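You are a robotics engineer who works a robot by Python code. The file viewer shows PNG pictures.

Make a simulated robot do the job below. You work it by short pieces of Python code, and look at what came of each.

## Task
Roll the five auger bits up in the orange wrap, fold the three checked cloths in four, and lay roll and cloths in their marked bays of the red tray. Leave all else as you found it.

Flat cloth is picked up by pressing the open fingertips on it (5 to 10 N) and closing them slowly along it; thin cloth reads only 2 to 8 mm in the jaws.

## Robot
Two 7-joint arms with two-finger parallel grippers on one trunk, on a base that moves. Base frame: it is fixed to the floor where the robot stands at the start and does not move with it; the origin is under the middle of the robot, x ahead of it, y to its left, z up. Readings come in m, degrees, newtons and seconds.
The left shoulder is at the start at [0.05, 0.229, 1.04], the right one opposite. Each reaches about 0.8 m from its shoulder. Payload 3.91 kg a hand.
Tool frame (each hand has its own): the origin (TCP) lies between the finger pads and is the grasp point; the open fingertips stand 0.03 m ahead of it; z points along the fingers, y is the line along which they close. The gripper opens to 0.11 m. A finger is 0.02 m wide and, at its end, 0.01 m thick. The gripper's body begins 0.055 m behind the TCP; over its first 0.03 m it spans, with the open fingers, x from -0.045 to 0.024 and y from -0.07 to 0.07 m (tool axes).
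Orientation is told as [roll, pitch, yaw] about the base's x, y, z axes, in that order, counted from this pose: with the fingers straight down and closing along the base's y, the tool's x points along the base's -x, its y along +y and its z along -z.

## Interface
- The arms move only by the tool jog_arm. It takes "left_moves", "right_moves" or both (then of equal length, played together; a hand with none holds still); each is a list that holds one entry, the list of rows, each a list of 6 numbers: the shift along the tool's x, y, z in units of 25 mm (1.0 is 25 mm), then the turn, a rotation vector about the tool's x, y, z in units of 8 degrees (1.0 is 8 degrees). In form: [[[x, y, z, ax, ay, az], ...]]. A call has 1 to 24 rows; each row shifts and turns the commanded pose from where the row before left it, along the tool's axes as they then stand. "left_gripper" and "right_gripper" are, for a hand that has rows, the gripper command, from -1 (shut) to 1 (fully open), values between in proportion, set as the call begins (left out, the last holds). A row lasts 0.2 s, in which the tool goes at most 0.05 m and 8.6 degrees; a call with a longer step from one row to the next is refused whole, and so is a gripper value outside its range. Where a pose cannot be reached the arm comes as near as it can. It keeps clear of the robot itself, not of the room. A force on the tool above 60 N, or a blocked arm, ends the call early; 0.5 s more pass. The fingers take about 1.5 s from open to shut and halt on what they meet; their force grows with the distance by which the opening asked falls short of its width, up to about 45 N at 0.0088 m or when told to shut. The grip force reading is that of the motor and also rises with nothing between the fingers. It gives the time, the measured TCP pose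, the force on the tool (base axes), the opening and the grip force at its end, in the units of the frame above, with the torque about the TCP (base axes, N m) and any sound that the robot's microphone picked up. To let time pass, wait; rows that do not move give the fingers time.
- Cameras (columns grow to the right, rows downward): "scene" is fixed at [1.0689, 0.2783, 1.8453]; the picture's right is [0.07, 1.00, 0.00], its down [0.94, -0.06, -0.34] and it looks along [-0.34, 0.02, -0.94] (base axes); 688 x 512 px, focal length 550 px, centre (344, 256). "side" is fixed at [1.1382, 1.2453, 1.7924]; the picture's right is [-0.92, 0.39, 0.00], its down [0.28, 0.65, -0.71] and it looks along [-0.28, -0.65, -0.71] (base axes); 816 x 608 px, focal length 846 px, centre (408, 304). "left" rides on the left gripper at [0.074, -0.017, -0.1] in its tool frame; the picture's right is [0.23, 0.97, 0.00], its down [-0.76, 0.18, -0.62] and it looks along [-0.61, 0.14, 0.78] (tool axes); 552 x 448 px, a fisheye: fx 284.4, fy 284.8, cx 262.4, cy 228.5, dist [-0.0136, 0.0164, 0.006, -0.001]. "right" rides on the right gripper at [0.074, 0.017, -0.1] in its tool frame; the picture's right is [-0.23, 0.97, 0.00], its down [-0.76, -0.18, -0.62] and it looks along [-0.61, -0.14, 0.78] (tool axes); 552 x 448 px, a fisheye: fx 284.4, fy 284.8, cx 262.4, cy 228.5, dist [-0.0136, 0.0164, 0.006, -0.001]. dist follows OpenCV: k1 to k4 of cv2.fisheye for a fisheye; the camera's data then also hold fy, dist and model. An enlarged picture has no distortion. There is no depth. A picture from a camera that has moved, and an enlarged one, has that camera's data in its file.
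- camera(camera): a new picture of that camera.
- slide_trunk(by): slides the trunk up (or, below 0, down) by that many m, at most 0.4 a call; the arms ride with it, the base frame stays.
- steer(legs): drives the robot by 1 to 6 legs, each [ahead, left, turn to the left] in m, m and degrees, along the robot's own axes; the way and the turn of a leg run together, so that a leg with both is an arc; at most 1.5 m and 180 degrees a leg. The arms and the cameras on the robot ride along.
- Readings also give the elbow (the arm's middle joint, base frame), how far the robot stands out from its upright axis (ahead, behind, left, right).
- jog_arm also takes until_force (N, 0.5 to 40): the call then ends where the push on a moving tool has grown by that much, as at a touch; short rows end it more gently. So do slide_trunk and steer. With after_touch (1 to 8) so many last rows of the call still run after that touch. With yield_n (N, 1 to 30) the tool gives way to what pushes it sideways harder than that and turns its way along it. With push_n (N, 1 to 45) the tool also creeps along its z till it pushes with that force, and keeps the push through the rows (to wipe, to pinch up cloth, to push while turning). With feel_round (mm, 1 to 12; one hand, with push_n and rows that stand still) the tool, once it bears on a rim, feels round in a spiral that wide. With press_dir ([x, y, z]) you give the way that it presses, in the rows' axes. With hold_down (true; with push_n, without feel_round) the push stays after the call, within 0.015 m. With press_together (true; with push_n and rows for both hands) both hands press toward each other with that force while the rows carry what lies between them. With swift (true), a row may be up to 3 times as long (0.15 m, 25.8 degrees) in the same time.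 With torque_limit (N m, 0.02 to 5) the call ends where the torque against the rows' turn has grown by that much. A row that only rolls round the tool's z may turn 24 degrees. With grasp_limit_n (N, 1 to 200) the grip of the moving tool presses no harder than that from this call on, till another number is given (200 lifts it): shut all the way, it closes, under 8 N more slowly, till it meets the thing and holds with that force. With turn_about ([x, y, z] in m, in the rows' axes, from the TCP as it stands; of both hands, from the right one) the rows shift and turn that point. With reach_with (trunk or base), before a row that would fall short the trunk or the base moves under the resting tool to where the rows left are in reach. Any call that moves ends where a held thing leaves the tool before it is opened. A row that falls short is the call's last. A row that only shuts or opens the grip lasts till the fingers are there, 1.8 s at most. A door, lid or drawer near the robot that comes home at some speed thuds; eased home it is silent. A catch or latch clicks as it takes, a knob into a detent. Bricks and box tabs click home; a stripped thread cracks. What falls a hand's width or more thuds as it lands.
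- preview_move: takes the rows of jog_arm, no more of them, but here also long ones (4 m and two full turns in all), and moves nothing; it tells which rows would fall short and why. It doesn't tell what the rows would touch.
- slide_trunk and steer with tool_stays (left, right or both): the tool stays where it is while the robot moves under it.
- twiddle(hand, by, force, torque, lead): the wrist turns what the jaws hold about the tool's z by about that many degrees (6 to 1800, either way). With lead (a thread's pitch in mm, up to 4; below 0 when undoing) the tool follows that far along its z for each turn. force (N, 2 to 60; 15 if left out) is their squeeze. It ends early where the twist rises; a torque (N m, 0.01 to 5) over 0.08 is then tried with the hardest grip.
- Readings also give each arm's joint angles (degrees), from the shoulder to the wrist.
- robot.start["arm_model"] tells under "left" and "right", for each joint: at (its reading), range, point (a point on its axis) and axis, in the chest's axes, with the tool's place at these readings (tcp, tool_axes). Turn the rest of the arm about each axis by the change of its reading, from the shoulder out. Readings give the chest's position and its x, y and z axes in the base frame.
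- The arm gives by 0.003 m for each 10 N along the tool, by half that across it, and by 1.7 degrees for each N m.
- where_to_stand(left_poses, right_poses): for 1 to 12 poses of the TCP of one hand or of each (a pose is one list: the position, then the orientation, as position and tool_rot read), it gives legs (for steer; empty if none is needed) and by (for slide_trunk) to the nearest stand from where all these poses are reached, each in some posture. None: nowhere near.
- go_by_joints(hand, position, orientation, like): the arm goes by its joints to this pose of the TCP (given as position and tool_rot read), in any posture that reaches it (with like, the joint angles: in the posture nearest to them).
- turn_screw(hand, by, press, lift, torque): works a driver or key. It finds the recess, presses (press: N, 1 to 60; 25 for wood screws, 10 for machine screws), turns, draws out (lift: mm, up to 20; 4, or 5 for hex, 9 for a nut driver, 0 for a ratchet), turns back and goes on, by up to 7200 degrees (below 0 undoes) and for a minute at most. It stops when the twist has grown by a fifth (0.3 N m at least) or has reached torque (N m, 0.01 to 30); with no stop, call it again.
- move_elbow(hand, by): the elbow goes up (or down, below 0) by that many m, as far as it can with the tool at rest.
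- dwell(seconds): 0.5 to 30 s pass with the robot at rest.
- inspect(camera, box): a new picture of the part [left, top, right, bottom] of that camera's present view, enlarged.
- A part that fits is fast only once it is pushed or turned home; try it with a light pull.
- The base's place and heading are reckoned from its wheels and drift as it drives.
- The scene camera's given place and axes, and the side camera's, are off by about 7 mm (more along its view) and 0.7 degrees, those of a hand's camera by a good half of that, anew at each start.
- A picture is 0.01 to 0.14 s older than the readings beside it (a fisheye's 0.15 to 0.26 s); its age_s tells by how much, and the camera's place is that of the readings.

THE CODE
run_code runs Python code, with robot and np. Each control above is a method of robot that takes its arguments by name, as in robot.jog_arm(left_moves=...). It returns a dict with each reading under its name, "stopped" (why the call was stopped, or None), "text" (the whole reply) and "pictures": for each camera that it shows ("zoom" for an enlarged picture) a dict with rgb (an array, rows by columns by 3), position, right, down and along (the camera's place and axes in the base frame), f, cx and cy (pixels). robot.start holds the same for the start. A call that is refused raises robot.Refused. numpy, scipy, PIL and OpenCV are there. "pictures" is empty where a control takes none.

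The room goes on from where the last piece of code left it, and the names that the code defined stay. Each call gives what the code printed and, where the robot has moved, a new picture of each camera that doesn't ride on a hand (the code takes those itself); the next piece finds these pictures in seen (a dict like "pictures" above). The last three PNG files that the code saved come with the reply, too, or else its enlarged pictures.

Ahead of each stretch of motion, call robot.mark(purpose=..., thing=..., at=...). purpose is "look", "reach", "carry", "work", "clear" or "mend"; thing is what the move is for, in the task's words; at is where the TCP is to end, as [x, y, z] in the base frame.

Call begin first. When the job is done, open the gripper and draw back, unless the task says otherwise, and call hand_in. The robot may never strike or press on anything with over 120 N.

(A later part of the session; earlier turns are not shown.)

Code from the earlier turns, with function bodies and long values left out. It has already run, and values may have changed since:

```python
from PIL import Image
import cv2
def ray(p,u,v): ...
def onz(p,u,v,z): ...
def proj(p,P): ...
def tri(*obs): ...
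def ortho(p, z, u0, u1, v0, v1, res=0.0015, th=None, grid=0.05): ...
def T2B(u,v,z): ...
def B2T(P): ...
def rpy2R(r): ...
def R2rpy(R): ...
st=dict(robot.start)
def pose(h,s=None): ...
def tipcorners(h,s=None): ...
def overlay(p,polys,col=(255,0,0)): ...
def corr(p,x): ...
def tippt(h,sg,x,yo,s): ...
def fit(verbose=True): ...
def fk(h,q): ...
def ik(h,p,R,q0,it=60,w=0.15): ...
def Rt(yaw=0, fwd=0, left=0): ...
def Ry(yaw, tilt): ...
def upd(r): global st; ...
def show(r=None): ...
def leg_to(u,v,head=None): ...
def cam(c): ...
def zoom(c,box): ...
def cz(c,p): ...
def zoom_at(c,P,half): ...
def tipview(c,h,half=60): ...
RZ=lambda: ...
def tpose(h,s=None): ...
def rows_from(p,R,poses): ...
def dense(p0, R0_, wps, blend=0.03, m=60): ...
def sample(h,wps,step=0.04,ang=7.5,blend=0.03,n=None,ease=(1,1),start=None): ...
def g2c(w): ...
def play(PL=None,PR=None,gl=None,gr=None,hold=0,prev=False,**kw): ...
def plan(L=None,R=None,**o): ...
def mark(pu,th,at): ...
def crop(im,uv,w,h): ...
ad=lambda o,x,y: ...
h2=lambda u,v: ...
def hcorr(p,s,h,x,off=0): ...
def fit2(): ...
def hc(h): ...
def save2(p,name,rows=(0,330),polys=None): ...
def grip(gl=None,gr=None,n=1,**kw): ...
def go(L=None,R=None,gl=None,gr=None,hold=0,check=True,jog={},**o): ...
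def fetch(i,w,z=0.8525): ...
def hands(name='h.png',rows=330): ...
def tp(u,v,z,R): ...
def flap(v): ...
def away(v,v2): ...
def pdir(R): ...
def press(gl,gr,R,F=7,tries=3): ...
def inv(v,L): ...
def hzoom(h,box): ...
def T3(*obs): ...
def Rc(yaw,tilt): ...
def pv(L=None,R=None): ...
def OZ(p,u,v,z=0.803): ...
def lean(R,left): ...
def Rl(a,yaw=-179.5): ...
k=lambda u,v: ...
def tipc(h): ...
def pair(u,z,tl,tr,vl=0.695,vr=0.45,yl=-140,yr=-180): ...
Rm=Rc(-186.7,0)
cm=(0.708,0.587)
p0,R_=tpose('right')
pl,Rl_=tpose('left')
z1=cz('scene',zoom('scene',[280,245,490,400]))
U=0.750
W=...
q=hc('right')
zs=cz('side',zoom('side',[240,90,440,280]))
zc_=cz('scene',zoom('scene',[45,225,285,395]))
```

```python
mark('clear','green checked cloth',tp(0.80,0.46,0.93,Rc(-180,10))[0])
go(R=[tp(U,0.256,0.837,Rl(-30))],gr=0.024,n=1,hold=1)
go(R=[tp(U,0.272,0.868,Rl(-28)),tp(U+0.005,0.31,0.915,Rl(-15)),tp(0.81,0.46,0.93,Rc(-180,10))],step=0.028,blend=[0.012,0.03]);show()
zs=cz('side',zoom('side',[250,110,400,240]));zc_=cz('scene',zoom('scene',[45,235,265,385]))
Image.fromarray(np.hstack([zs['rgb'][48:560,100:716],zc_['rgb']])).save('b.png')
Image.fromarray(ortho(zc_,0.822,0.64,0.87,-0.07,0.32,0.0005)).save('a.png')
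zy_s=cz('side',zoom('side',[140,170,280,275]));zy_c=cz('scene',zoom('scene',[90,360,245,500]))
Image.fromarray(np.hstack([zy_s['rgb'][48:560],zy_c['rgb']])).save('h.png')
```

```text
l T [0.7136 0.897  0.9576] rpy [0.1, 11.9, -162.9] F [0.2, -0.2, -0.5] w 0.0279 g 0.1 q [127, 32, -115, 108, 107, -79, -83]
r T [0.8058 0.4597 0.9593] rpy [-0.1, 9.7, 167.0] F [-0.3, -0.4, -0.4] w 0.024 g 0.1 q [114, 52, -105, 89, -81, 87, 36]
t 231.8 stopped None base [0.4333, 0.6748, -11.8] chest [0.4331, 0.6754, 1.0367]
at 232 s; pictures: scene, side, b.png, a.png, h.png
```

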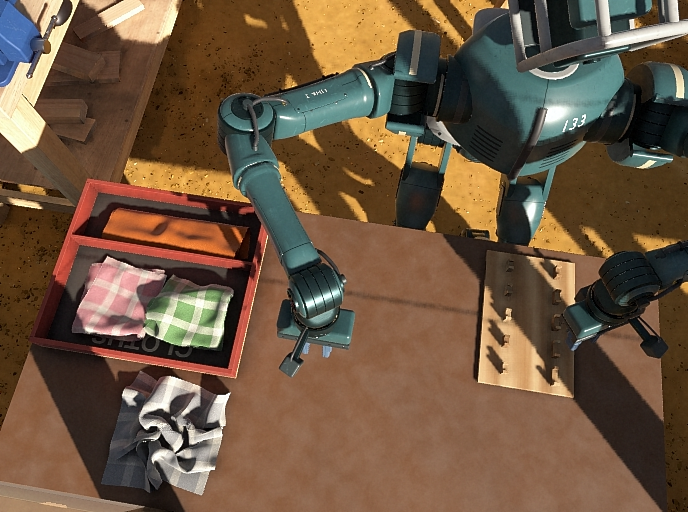

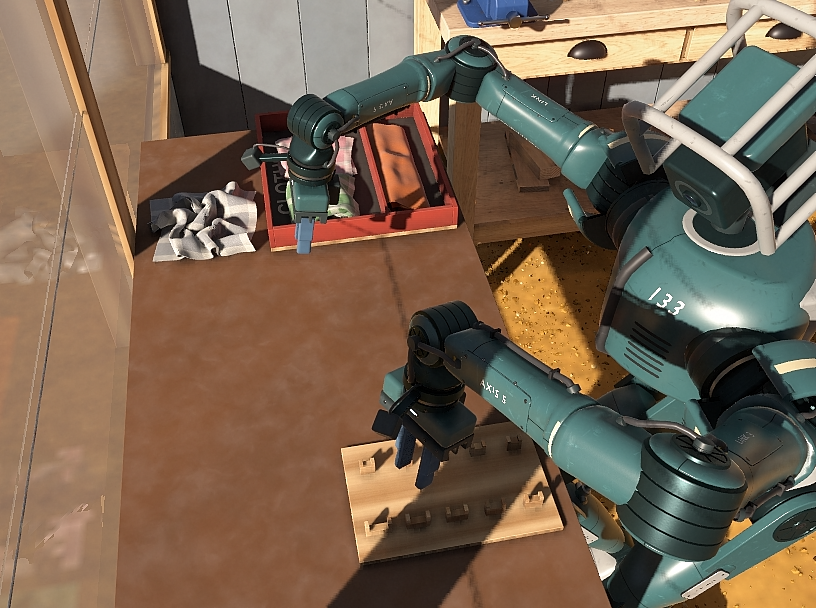

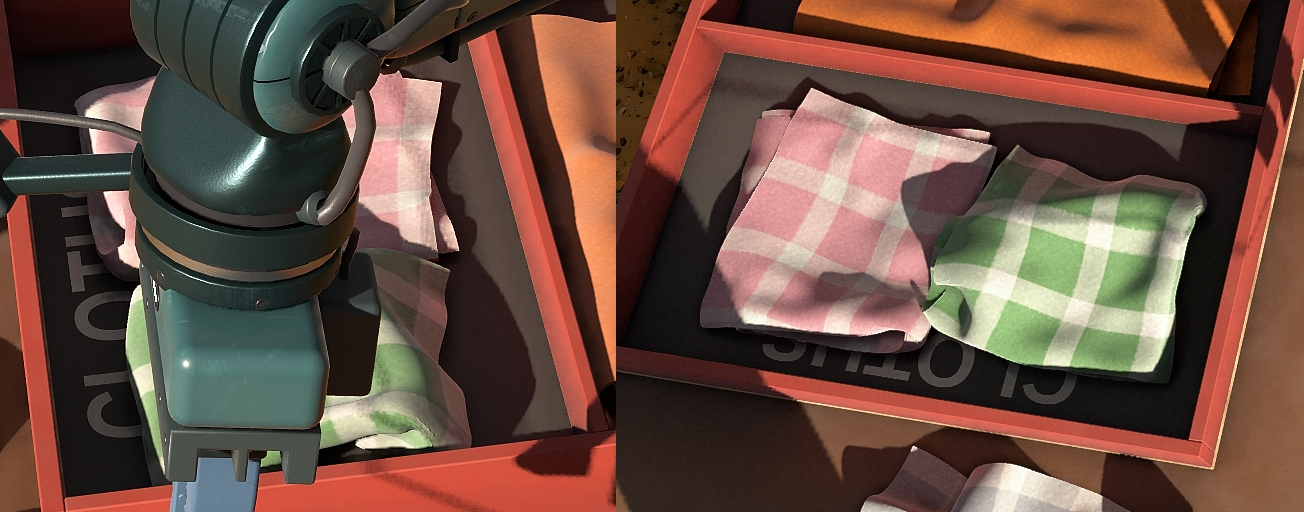

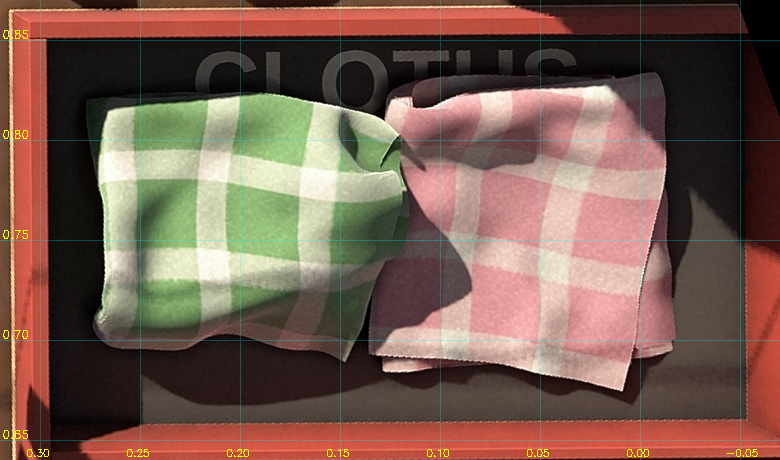

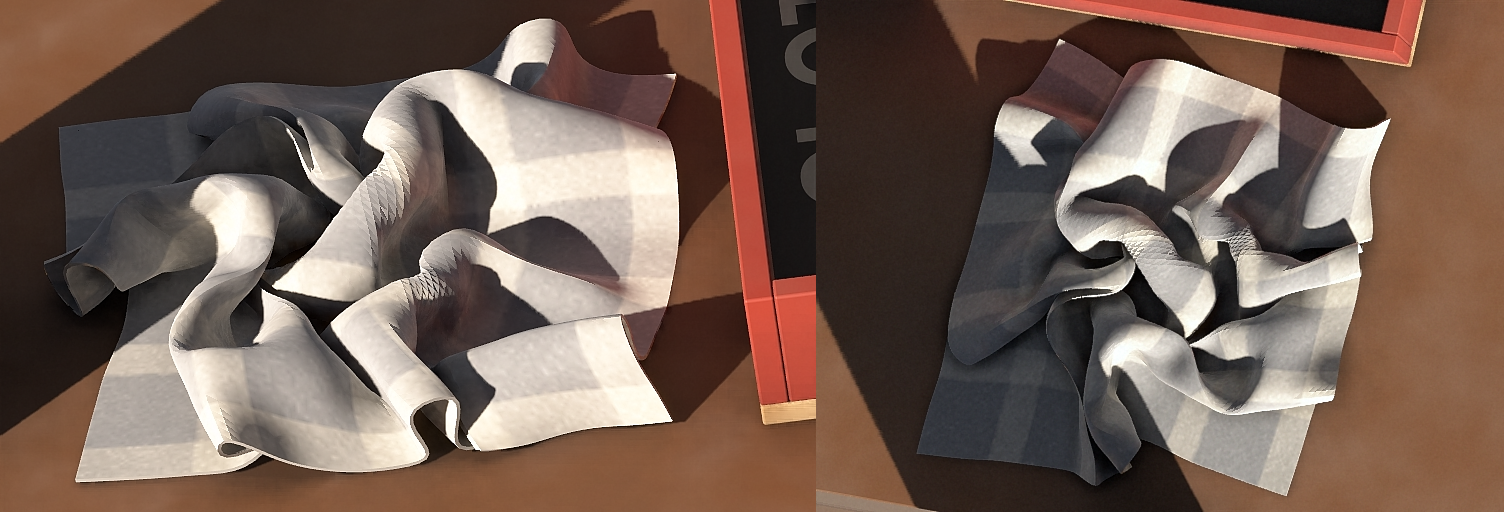

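```python
for n,a_,b_ in[('NL',(671,470),(574,119)),('NR',(675,122),(245,40)),('FL',(76,530),(471,495)),('FR',(59,175),(102,453)),('NL ridge',(622,364),(562,130)),('tray fl bottom',(763,472),(596,66)),('right arch',(545,68),(190,108))]:
    print(n,T3((zy_s,*a_),(zy_c,*b_)))
Image.fromarray(ortho(zy_c,0.806,0.84,1.0,0.06,0.34,0.0003,grid=0.02)).save('a.png')
q=hc('right');save2(q,'h.png')
```

```text
NL (array([0.8909, 0.3079, 0.8043]), np.float64(0.0004))
NR (array([0.8804, 0.133 , 0.8057]), np.float64(0.0003))
FL (array([1.0701, 0.3004, 0.8019]), np.float64(0.0003))
FR (array([1.0809, 0.1221, 0.8034]), np.float64(0.0004))
NL ridge (array([0.9003, 0.3128, 0.8515]), np.float64(0.0002))
tray fl bottom (array([0.8632, 0.3125, 0.8031]), np.float64(0.0005))
right arch (array([0.9195, 0.1235, 0.8262]), np.float64(0.0006))
at 232 s; pictures: a.png, h.png
```

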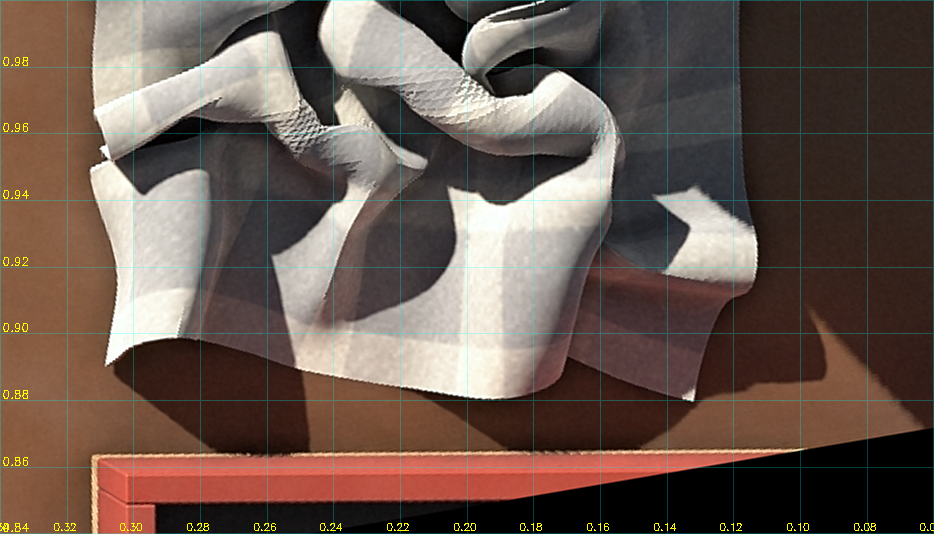

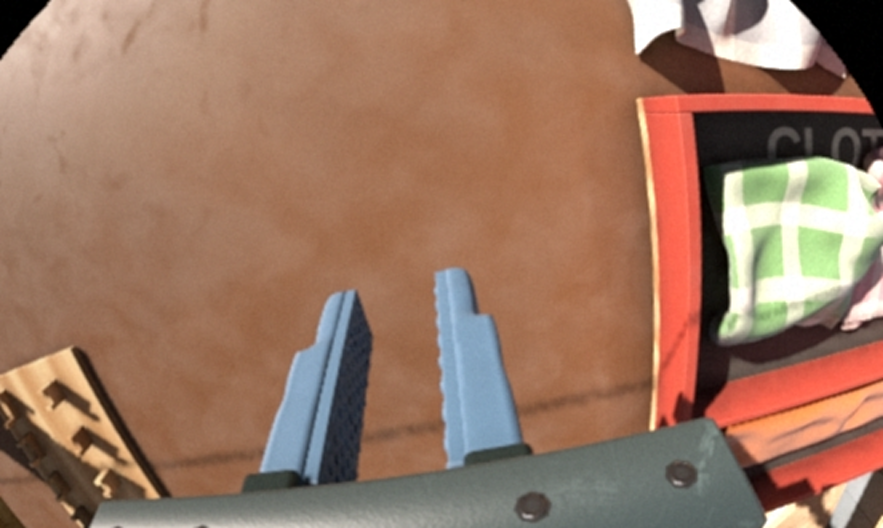

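```python
print(OZ(zy_s,622,364,0.84),OZ(zy_s,622,364,0.835))
zb_c=cz('scene',zoom('scene',[0,0,200,210]));zb_s=cz('side',zoom('side',[400,0,640,180]))
Image.fromarray(np.hstack([zb_c['rgb'],zb_s['rgb'][:512]])).save('a.png')
```

```text
[0.901  0.2984 0.84  ] [0.9013 0.2922 0.835 ]
at 232 s; pictures: a.png
```

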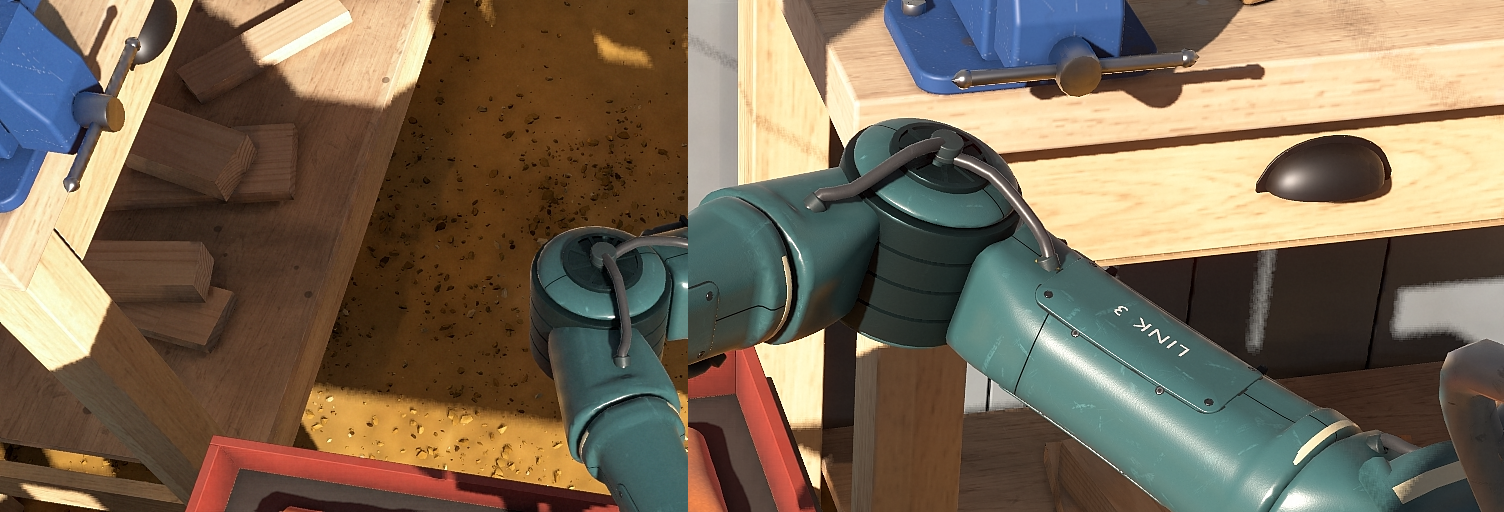

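```python
show()
import inspect as _i
try:
    for nm,a,b in [('handle end',(72,186),(272,78)),('other end',(131,42),(503,58)),('hub',(112,114),(392,75)),('bench corner',(15,290),(170,110))]:
        print(nm, T3((zb_c,)+a,(zb_s,)+b))
except Exception as e:
    print('err',e)
```

```text
l T [0.7136 0.897  0.9576] rpy [0.1, 11.9, -162.9] F [0.2, -0.2, -0.5] w 0.0279 g 0.1 q [127, 32, -115, 108, 107, -79, -83]
r T [0.8058 0.4597 0.9593] rpy [-0.1, 9.7, 167.0] F [-0.3, -0.4, -0.4] w 0.024 g 0.1 q [114, 52, -105, 89, -81, 87, 36]
t 231.8 stopped None base [0.4333, 0.6748, -11.8] chest [0.4331, 0.6754, 1.0367]
handle end (array([ 0.3635, -0.2089,  0.9349]), np.float64(0.0002))
other end (array([ 0.2061, -0.2178,  0.93  ]), np.float64(0.0005))
hub (array([ 0.2844, -0.2055,  0.9314]), np.float64(0.0003))
bench corner (array([ 0.4269, -0.2623,  0.885 ]), np.float64(0.0114))
at 232 s; pictures: none, as the robot has not moved
```

```python
ps=cam('scene');pd=cam('side')
Image.fromarray(cv2.resize(ps['rgb'],None,fx=1.6,fy=1.6,interpolation=cv2.INTER_CUBIC)).save('a.png')
Image.fromarray(cv2.resize(pd['rgb'],None,fx=1.4,fy=1.4,interpolation=cv2.INTER_CUBIC)).save('b.png')
print(st['text'])
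```

```text
Traceback (most recent call last):
  File "code87", line 4, in <module>
    print(st['text'])
          ~~^^^^^^^^
KeyError: 'text'
at 232 s; pictures: a.png, b.png
```

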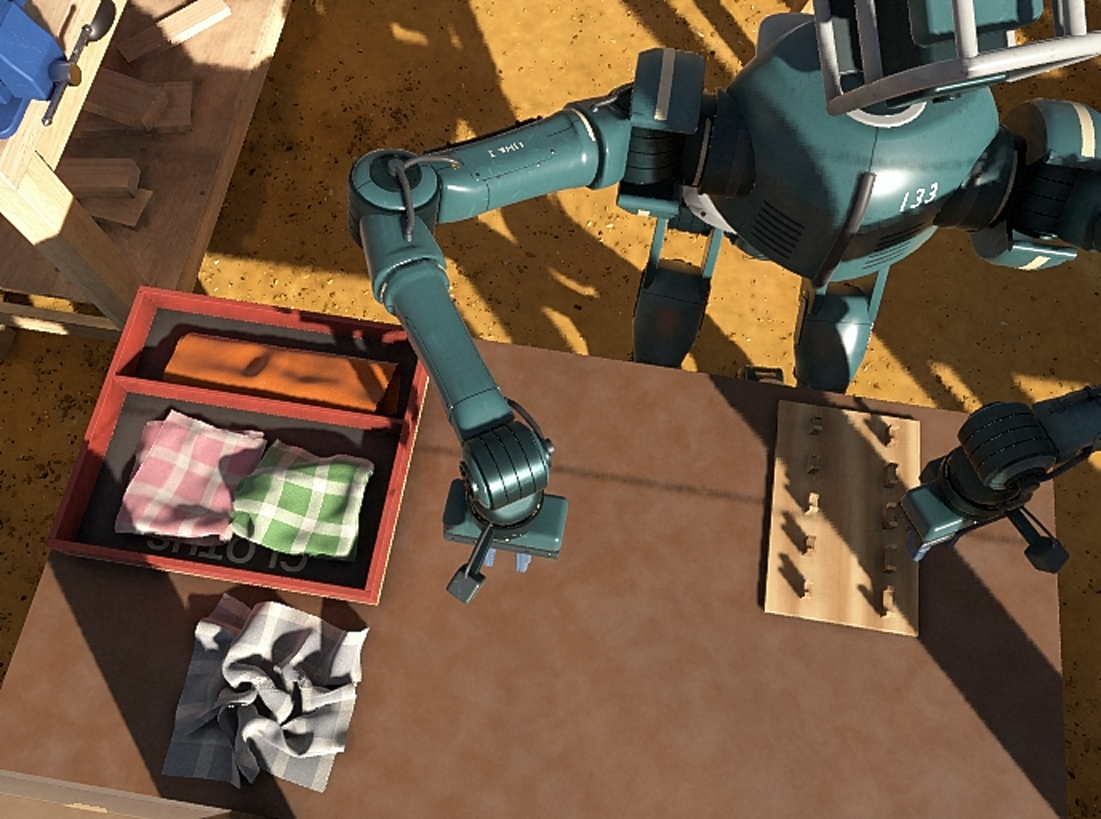

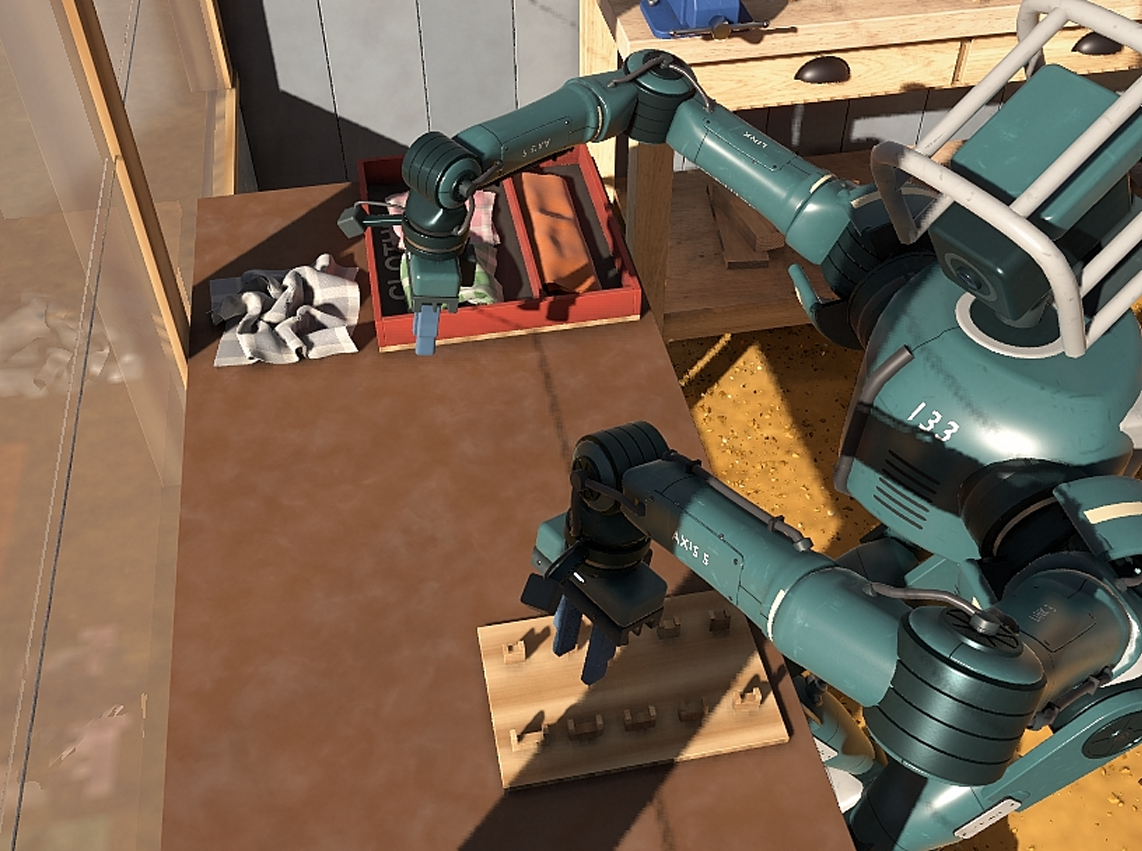

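```python
for k,v in st.items():
    if k not in('pictures',): print(k,v if not isinstance(v,str) else v[:200])
for h in('left','right'):
    for k in st:
        if 'elbow' in k and h in k: print(k,B2T(np.array(st[k])).round(3))
zs=cz('side',zoom('side',[130,130,330,280]));zc=cz('scene',zoom('scene',[60,340,270,500]))
Image.fromarray(zs['rgb']).save('a.png');Image.fromarray(zc['rgb']).save('b.png')
```

```text
stopped None
time_s 231.8
left_position [0.8946, 0.7166, 0.9576]
left_tool_rot [0.1, 11.9, -162.9]
left_contact_force [0.2, -0.2, -0.5]
left_ft_torque [0.03, 0.03, 0.0]
left_grip_width 0.0279
left_grasp_force 0.1
left_joint angles [127.2, 31.9, -115.1, 107.8, 106.8, -79.3, -83.0]
left_elbow [0.776, 0.9899, 1.195]
right_position [0.8876, 0.2698, 0.9593]
right_tool_rot [-0.1, 9.7, 167.0]
right_contact_force [-0.3, -0.4, -0.4]
right_ft_torque [0.06, -0.05, 0.02]
right_grip_width 0.024
right_grasp_force 0.1
right_joint angles [114.2, 52.0, -104.9, 88.6, -81.2, 86.9, 36.5]
right_elbow [0.575, 0.175, 1.116]
right joints allow a turn about the tool's z of [140.0, -200.0]
trunk travel left (down, up) [-0.258, 0.245]
robot x, y, heading [0.4333, 0.6748, -11.8]
stands out [0.6, 0.3, 0.44, 0.53]
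chest position [0.4331, 0.6754, 1.0367]
chest axes [[0.9793, -0.2024, 0.0], [0.2024, 0.9793, 0.0001], [0.0, -0.0001, 1.0]]
stops so far 1, the hardest at 68 N
left_elbow [0.537 1.137 1.195]
right_elbow [0.522 0.298 1.116]
at 232 s; pictures: a.png, b.png
```

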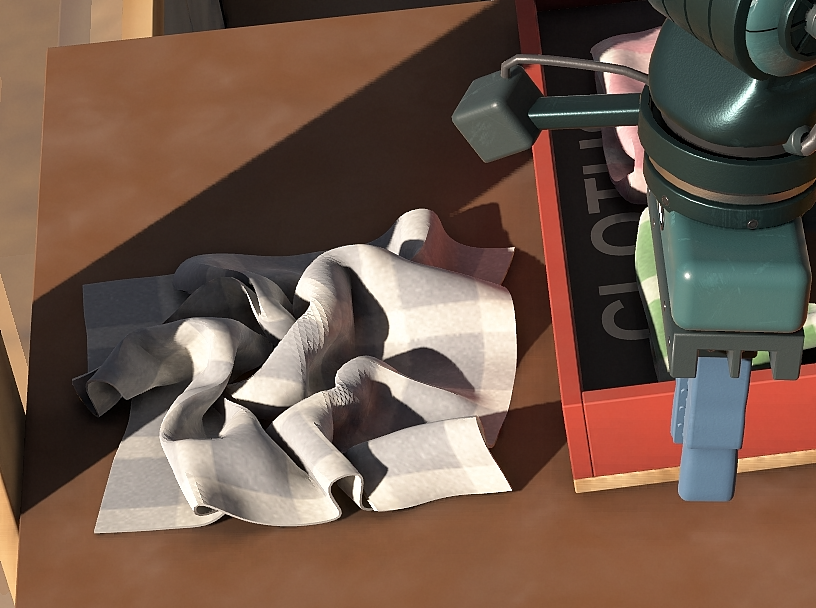

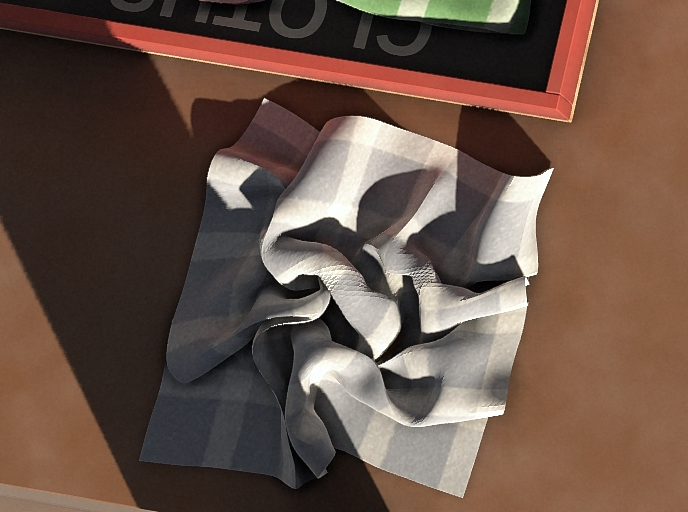

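```python
lg=leg_to(0.288,0.382);print(lg)
mark('reach','grey checked cloth',(0.896,0.138,0.83))
r=upd(robot.steer(legs=[lg]));show();print(r['text'][-400:])
x,y,hd=st['robot x, y, heading'];print(B2T(np.array([x,y,0])))
RL=Rc(-180,18);RR=Rc(-198,10)
PL,PR=plan([tp(0.88,0.33,0.925,RL),tp(0.895,0.312,0.868,RL)],[tp(0.885,0.132,0.915,RR),tp(0.893,0.138,0.868,RR)])
print(len(PL),pv(PL,PR))
```

```text
[0.011721776435234687, -0.37214893105719404, -1.0]
l T [0.7297 0.5182 0.9577] rpy [0.1, 11.9, -164.2] F [0.1, -0.5, -0.3] w 0.0279 g 0.1 q [127, 32, -115, 108, 107, -79, -83]
r T [0.8114 0.0794 0.9582] rpy [-0.2, 9.8, 165.7] F [-0.6, 0.0, -0.4] w 0.024 g 0.0 q [114, 52, -105, 89, -81, 87, 36]
t 235.6 stopped None base [0.3651, 0.3112, -13.0] chest [0.3639, 0.3133, 1.0367]
right_joint angles: [114.1, 52.1, -105.0, 88.8, -81.2, 86.8, 36.5]
right_elbow: [0.4941, -0.1901, 1.1162]
trunk travel left (down, up): [-0.257, 0.246]
robot x, y, heading: [0.3651, 0.3112, -13.0]
stands out: [0.6, 0.3, 0.44, 0.53]
chest position: [0.3639, 0.3133, 1.0367]
chest axes: [[0.9745, -0.2246, 0.0001], [0.2246, 0.9745, 0.0006], [-0.0003, -0.0005, 1.0]]
stops so far: 1, the hardest at 68 N
[0.2871 0.3844 0.    ]
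9 every row is in reach
at 236 s; pictures: scene, side
```

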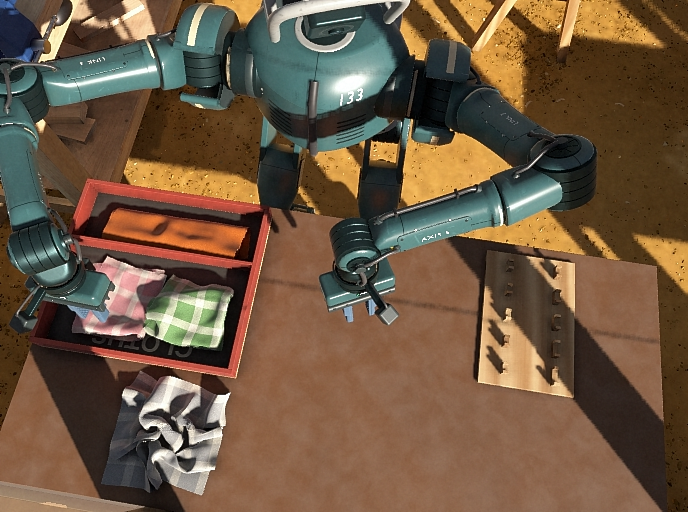

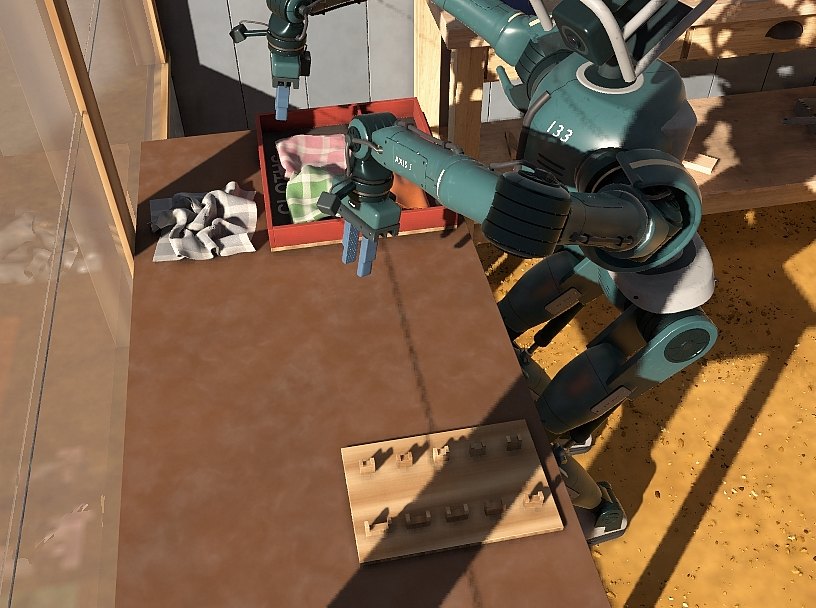

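```python
pl=hc('left');pr=hc('right')
Image.fromarray(cv2.resize(np.hstack([pl['rgb'],pr['rgb']]),None,fx=1.4,fy=1.4,interpolation=cv2.INTER_CUBIC)).save('a.png')
zc=cz('scene',zoom('scene',[20,240,300,450]))
zs=cz('side',zoom('side',[240,100,440,250]))
Image.fromarray(zs['rgb']).save('b.png')
o1=ortho(pr,0.854,0.6,0.95,-0.1,0.35,res=0.0008);o2=ortho(zc,0.854,0.6,0.95,-0.1,0.35,res=0.0008)
Image.fromarray(np.hstack([o1,o2])).save('c.png')
```

```text
at 236 s; pictures: a.png, b.png, c.png
```

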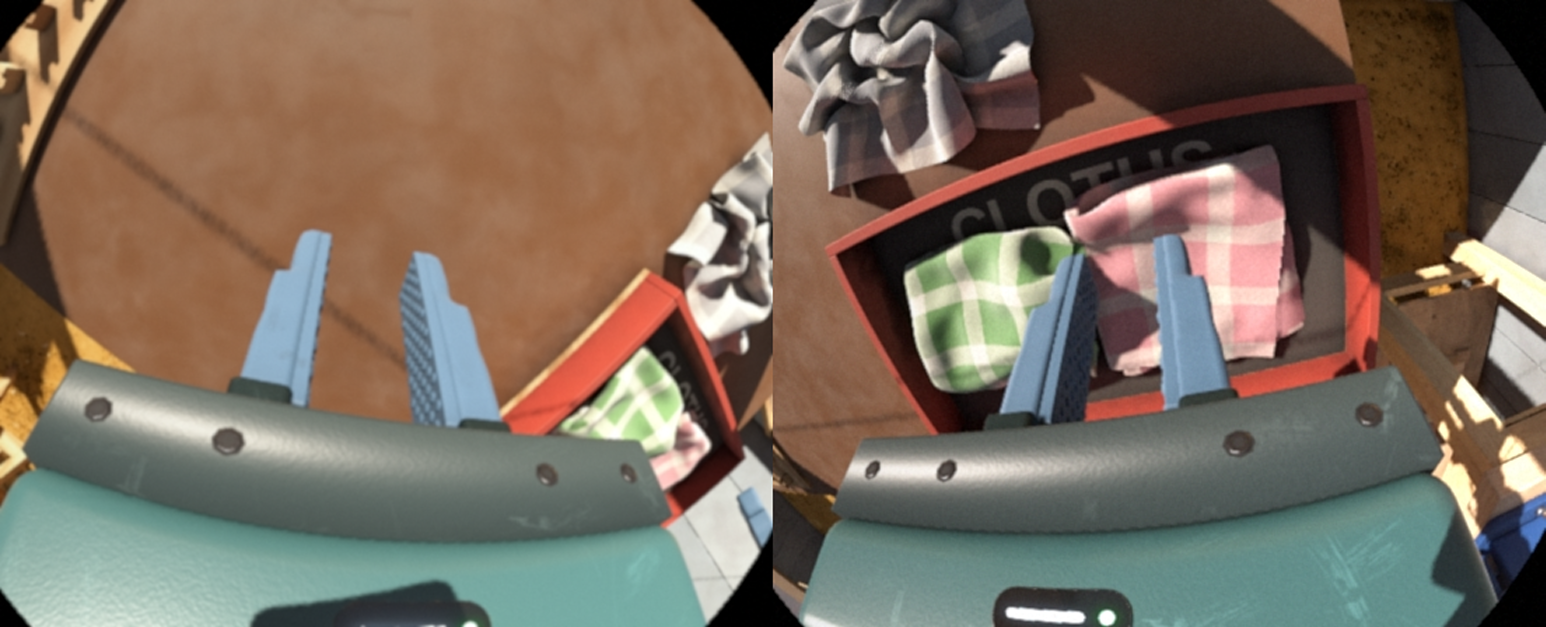

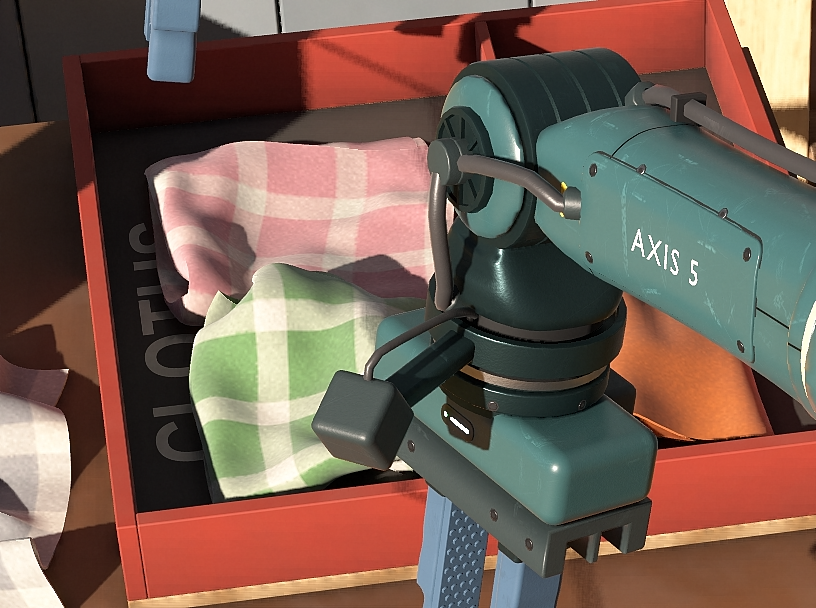

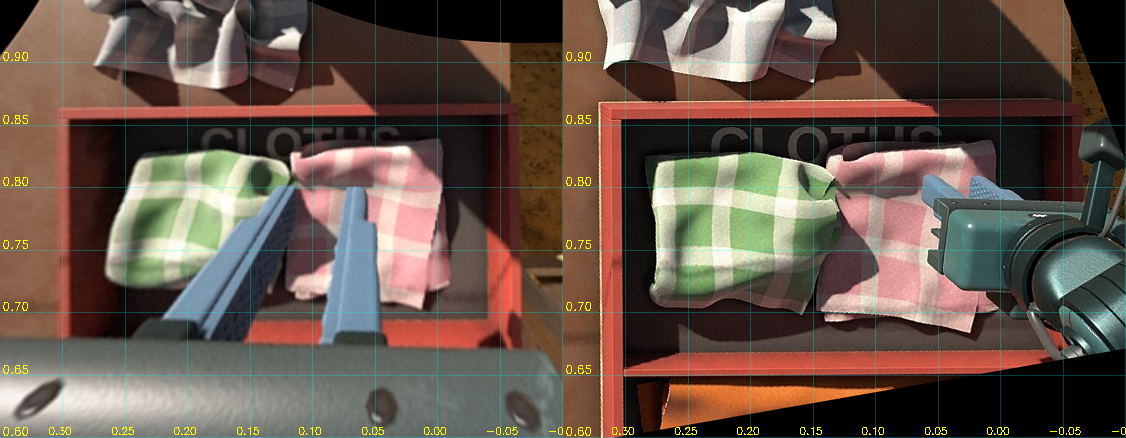

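```python
show()
a=hzoom('right',[20,100,130,200]);b=hzoom('right',[360,30,460,120]);c=hzoom('left',[420,160,530,260])
def lab(p):
    return cv2.resize(p['rgb'],None,fx=1,fy=1)
print(a['rgb'].shape,b['rgb'].shape,c['rgb'].shape)
oa=ortho(a,0.854,0.82,0.90,0.26,0.34,res=0.0002,grid=0.01);ob=ortho(b,0.854,0.82,0.90,-0.11,-0.03,res=0.0002,grid=0.01);oc=ortho(c,0.854,0.82,0.90,0.26,0.34,res=0.0002,grid=0.01)
z1=cz('scene',zoom('scene',[180,330,280,410]));z2=cz('scene',zoom('scene',[5,300,105,380]))
o1=ortho(z1,0.854,0.82,0.90,0.26,0.34,res=0.0002,grid=0.01);o2=ortho(z2,0.854,0.82,0.90,-0.11,-0.03,res=0.0002,grid=0.01)
H=400
f=lambda x:x[:H,:H]
Image.fromarray(np.vstack([np.hstack([f(oa),f(ob),f(oc)]),np.hstack([f(o1),f(o2),f(o1)])])).save('a.png')
```

```text
l T [0.7297 0.5182 0.9577] rpy [0.1, 11.9, -164.2] F [0.1, -0.5, -0.3] w 0.0279 g 0.1 q [127, 32, -115, 108, 107, -79, -83]
r T [0.8114 0.0794 0.9582] rpy [-0.2, 9.8, 165.7] F [-0.6, 0.0, -0.4] w 0.024 g 0.0 q [114, 52, -105, 89, -81, 87, 36]
t 235.6 stopped None base [0.3651, 0.3112, -13.0] chest [0.3639, 0.3133, 1.0367]
(552, 552, 3) (552, 552, 3) (552, 552, 3)
at 236 s; pictures: a.png
```

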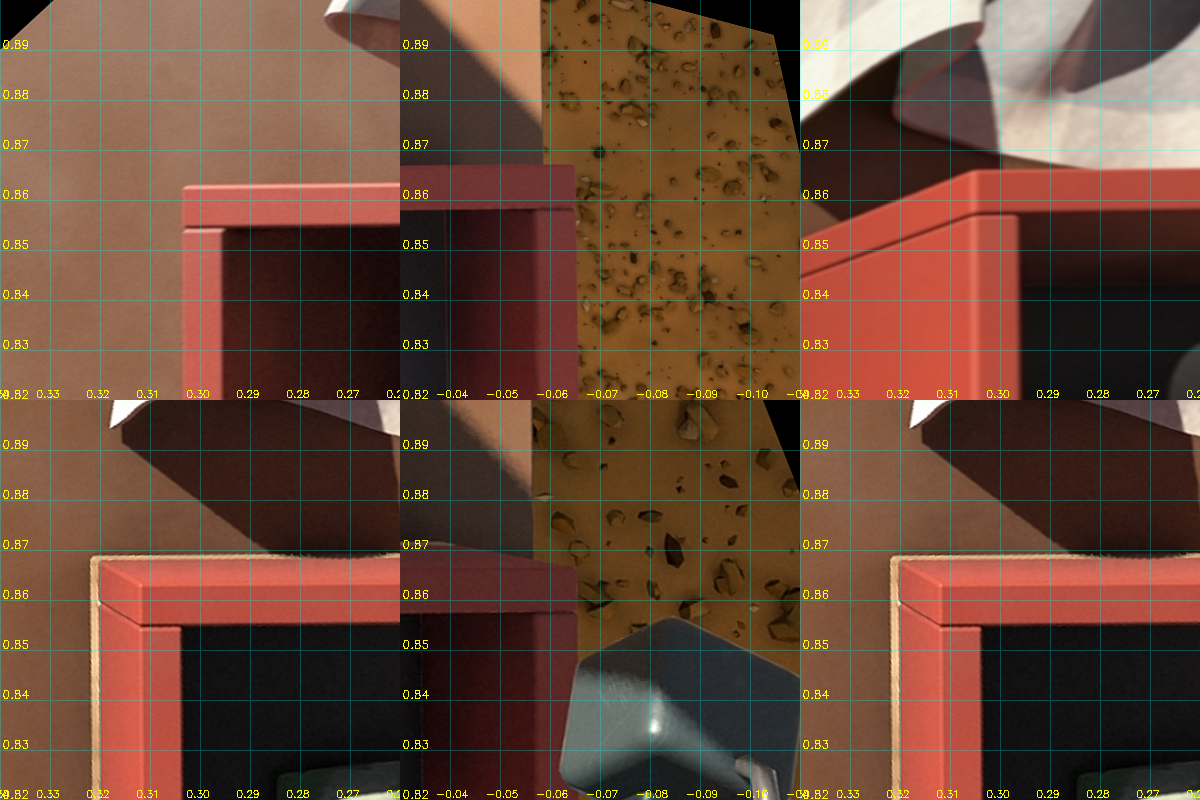

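```python
RL=Rc(-180,18);RR=Rc(-198,10)
PL,PR=plan([tp(0.88,0.33,0.925,RL),tp(0.897,0.310,0.868,RL),tp(0.903,0.296,0.803,RL)],[tp(0.885,0.128,0.915,RR),tp(0.893,0.134,0.868,RR),tp(0.896,0.136,0.803,RR)])
t=pv(PL,PR);print(t)
if 'every row is in reach' in t:
    mark('reach','grey checked cloth',(0.897,0.310,0.89))
    go([tp(0.87,0.335,0.92,RL),tp(0.895,0.310,0.868,RL)],[tp(0.882,0.126,0.912,RR),tp(0.892,0.134,0.862,RR)],gl=0.032,gr=0.034,hold=1)
    show();pl,pr=hands('h.png')
```

```text
every row is in reach
l T [0.8866 0.3106 0.8943] rpy [-0.2, 18.1, 167.5] F [0.4, -0.3, 0.3] w 0.032 g 0.1 q [103, -11, -110, 44, 100, -73, -125]
r T [0.8873 0.1362 0.8893] rpy [0.2, 10.0, 149.2] F [-0.4, 0.4, -0.2] w 0.0338 g 0.1 q [104, 34, -107, 70, -84, 80, 52]
t 237.8 stopped None base [0.3652, 0.3113, -13.0] chest [0.3642, 0.314, 1.0365]
at 238 s; pictures: scene, side, h.png
```

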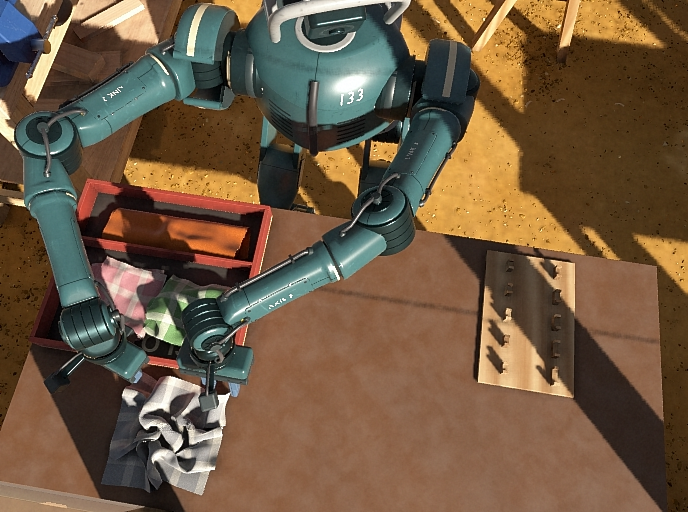

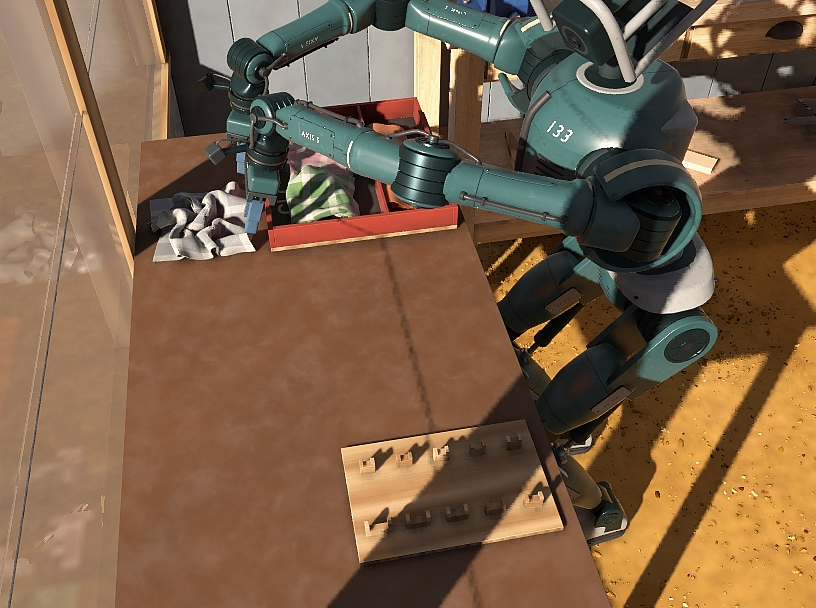

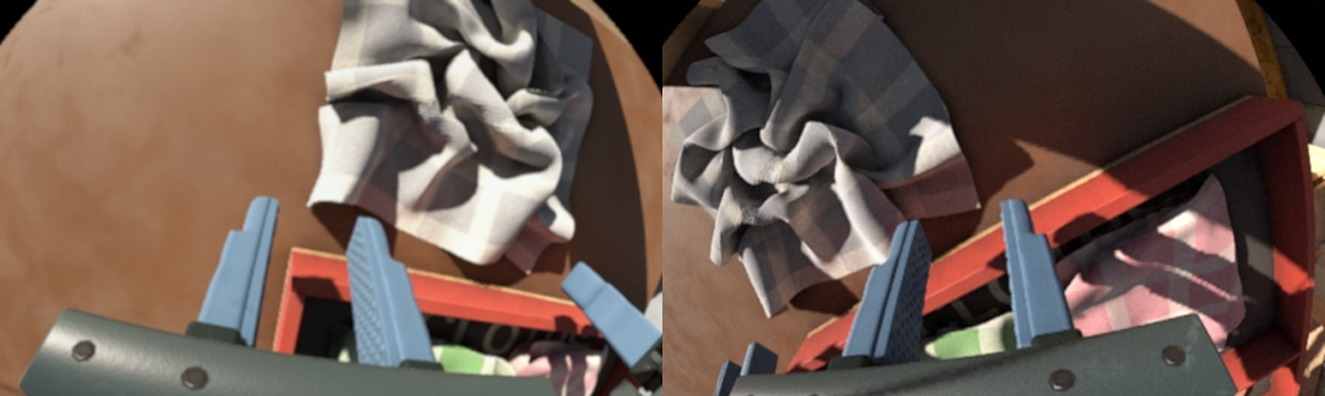

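```python
zl=hzoom('left',[200,70,380,250]);zr=hzoom('right',[160,70,340,250])
Image.fromarray(np.hstack([zl['rgb'],zr['rgb']])).save('a.png')
ol=ortho(zl,0.803,0.84,0.98,0.22,0.36,res=0.00025,grid=0.01);orr=ortho(zr,0.803,0.84,0.98,0.07,0.21,res=0.00025,grid=0.01)
Image.fromarray(np.hstack([ol[:560,:560],orr[:560,:560]])).save('b.png')
zs=cz('side',zoom('side',[200,195,290,265]))
Image.fromarray(zs['rgb']).save('c.png')
for h in('left','right'):
    print(h,[np.round([B2T(x) for x in c],4).tolist() for c in tipc(h)])
```

```text
left [[[0.8851, 0.2947, 0.8669], [0.9041, 0.2948, 0.8731], [0.9042, 0.2848, 0.8731], [0.8852, 0.2847, 0.8669]], [[0.8849, 0.3267, 0.867], [0.9039, 0.3268, 0.8732], [0.9039, 0.3368, 0.8733], [0.8849, 0.3367, 0.867]]]
right [[[0.8769, 0.1217, 0.8625], [0.8956, 0.1156, 0.866], [0.8925, 0.1061, 0.866], [0.8738, 0.1122, 0.8625]], [[0.8873, 0.1538, 0.8624], [0.9061, 0.1477, 0.8659], [0.9092, 0.1572, 0.8658], [0.8904, 0.1633, 0.8624]]]
at 238 s; pictures: a.png, b.png, c.png
```

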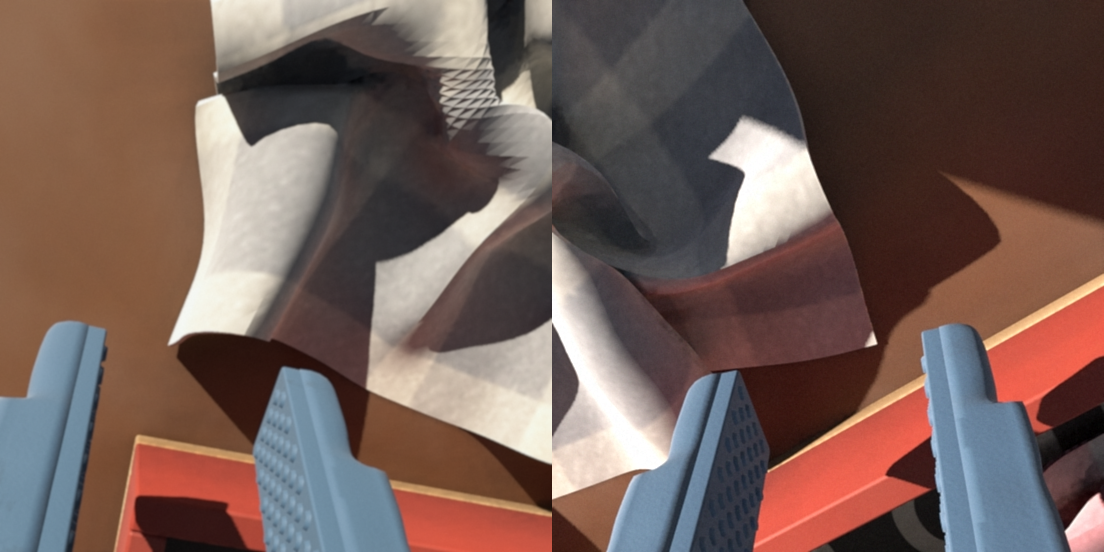

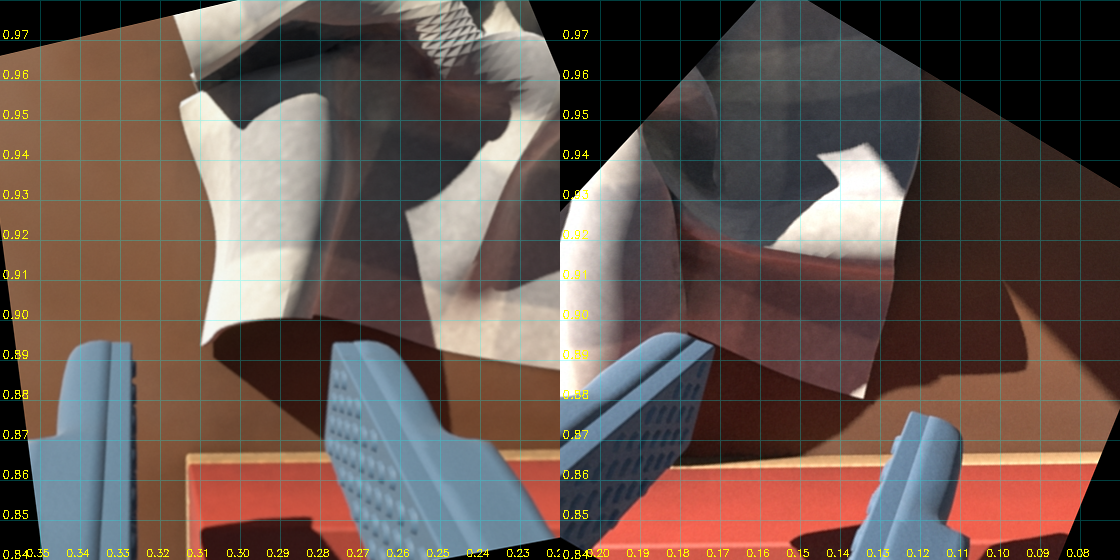

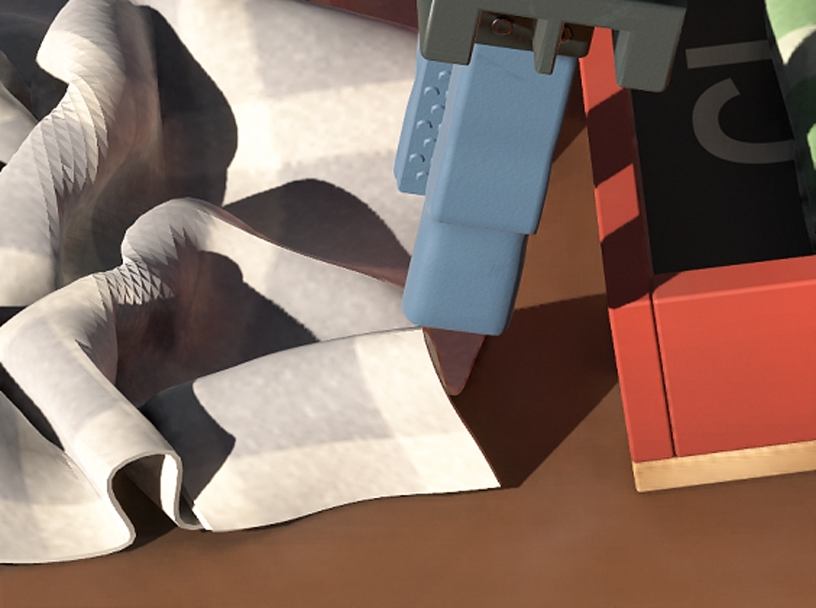

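```python
mark('reach','grey checked cloth',(0.905,0.302,0.833))
go([tp(0.913,0.3175,0.842,RL),tp(0.914,0.3165,0.832,RL),tp(0.914,0.307,0.821,RL),tp(0.914,0.3015,0.8085,RL)],[tp(0.8975,0.137,0.84,RR),tp(0.899,0.1375,0.8085,RR)],step=0.014,blend=0.006,hold=1)
show()
zl=hzoom('left',[170,70,370,270]);zr=hzoom('right',[150,70,350,270])
Image.fromarray(np.hstack([zl['rgb'],zr['rgb']])).save('a.png')
zs=cz('side',zoom('side',[200,195,290,265]))
Image.fromarray(zs['rgb']).save('c.png')
```

```text
l T [0.9048 0.3014 0.8355] rpy [0.3, 18.2, 167.1] F [0.2, -0.2, -0.2] w 0.032 g 0.1 q [94, -17, -111, 31, 97, -70, -130]
r T [0.8945 0.1393 0.836 ] rpy [0.2, 9.9, 149.2] F [-0.2, 0.0, -0.7] w 0.0338 g 0.1 q [98, 33, -108, 68, -86, 74, 53]
t 239.9 stopped None base [0.3652, 0.3113, -13.0] chest [0.3643, 0.3139, 1.0365]
at 240 s; pictures: scene, side, a.png, c.png
```

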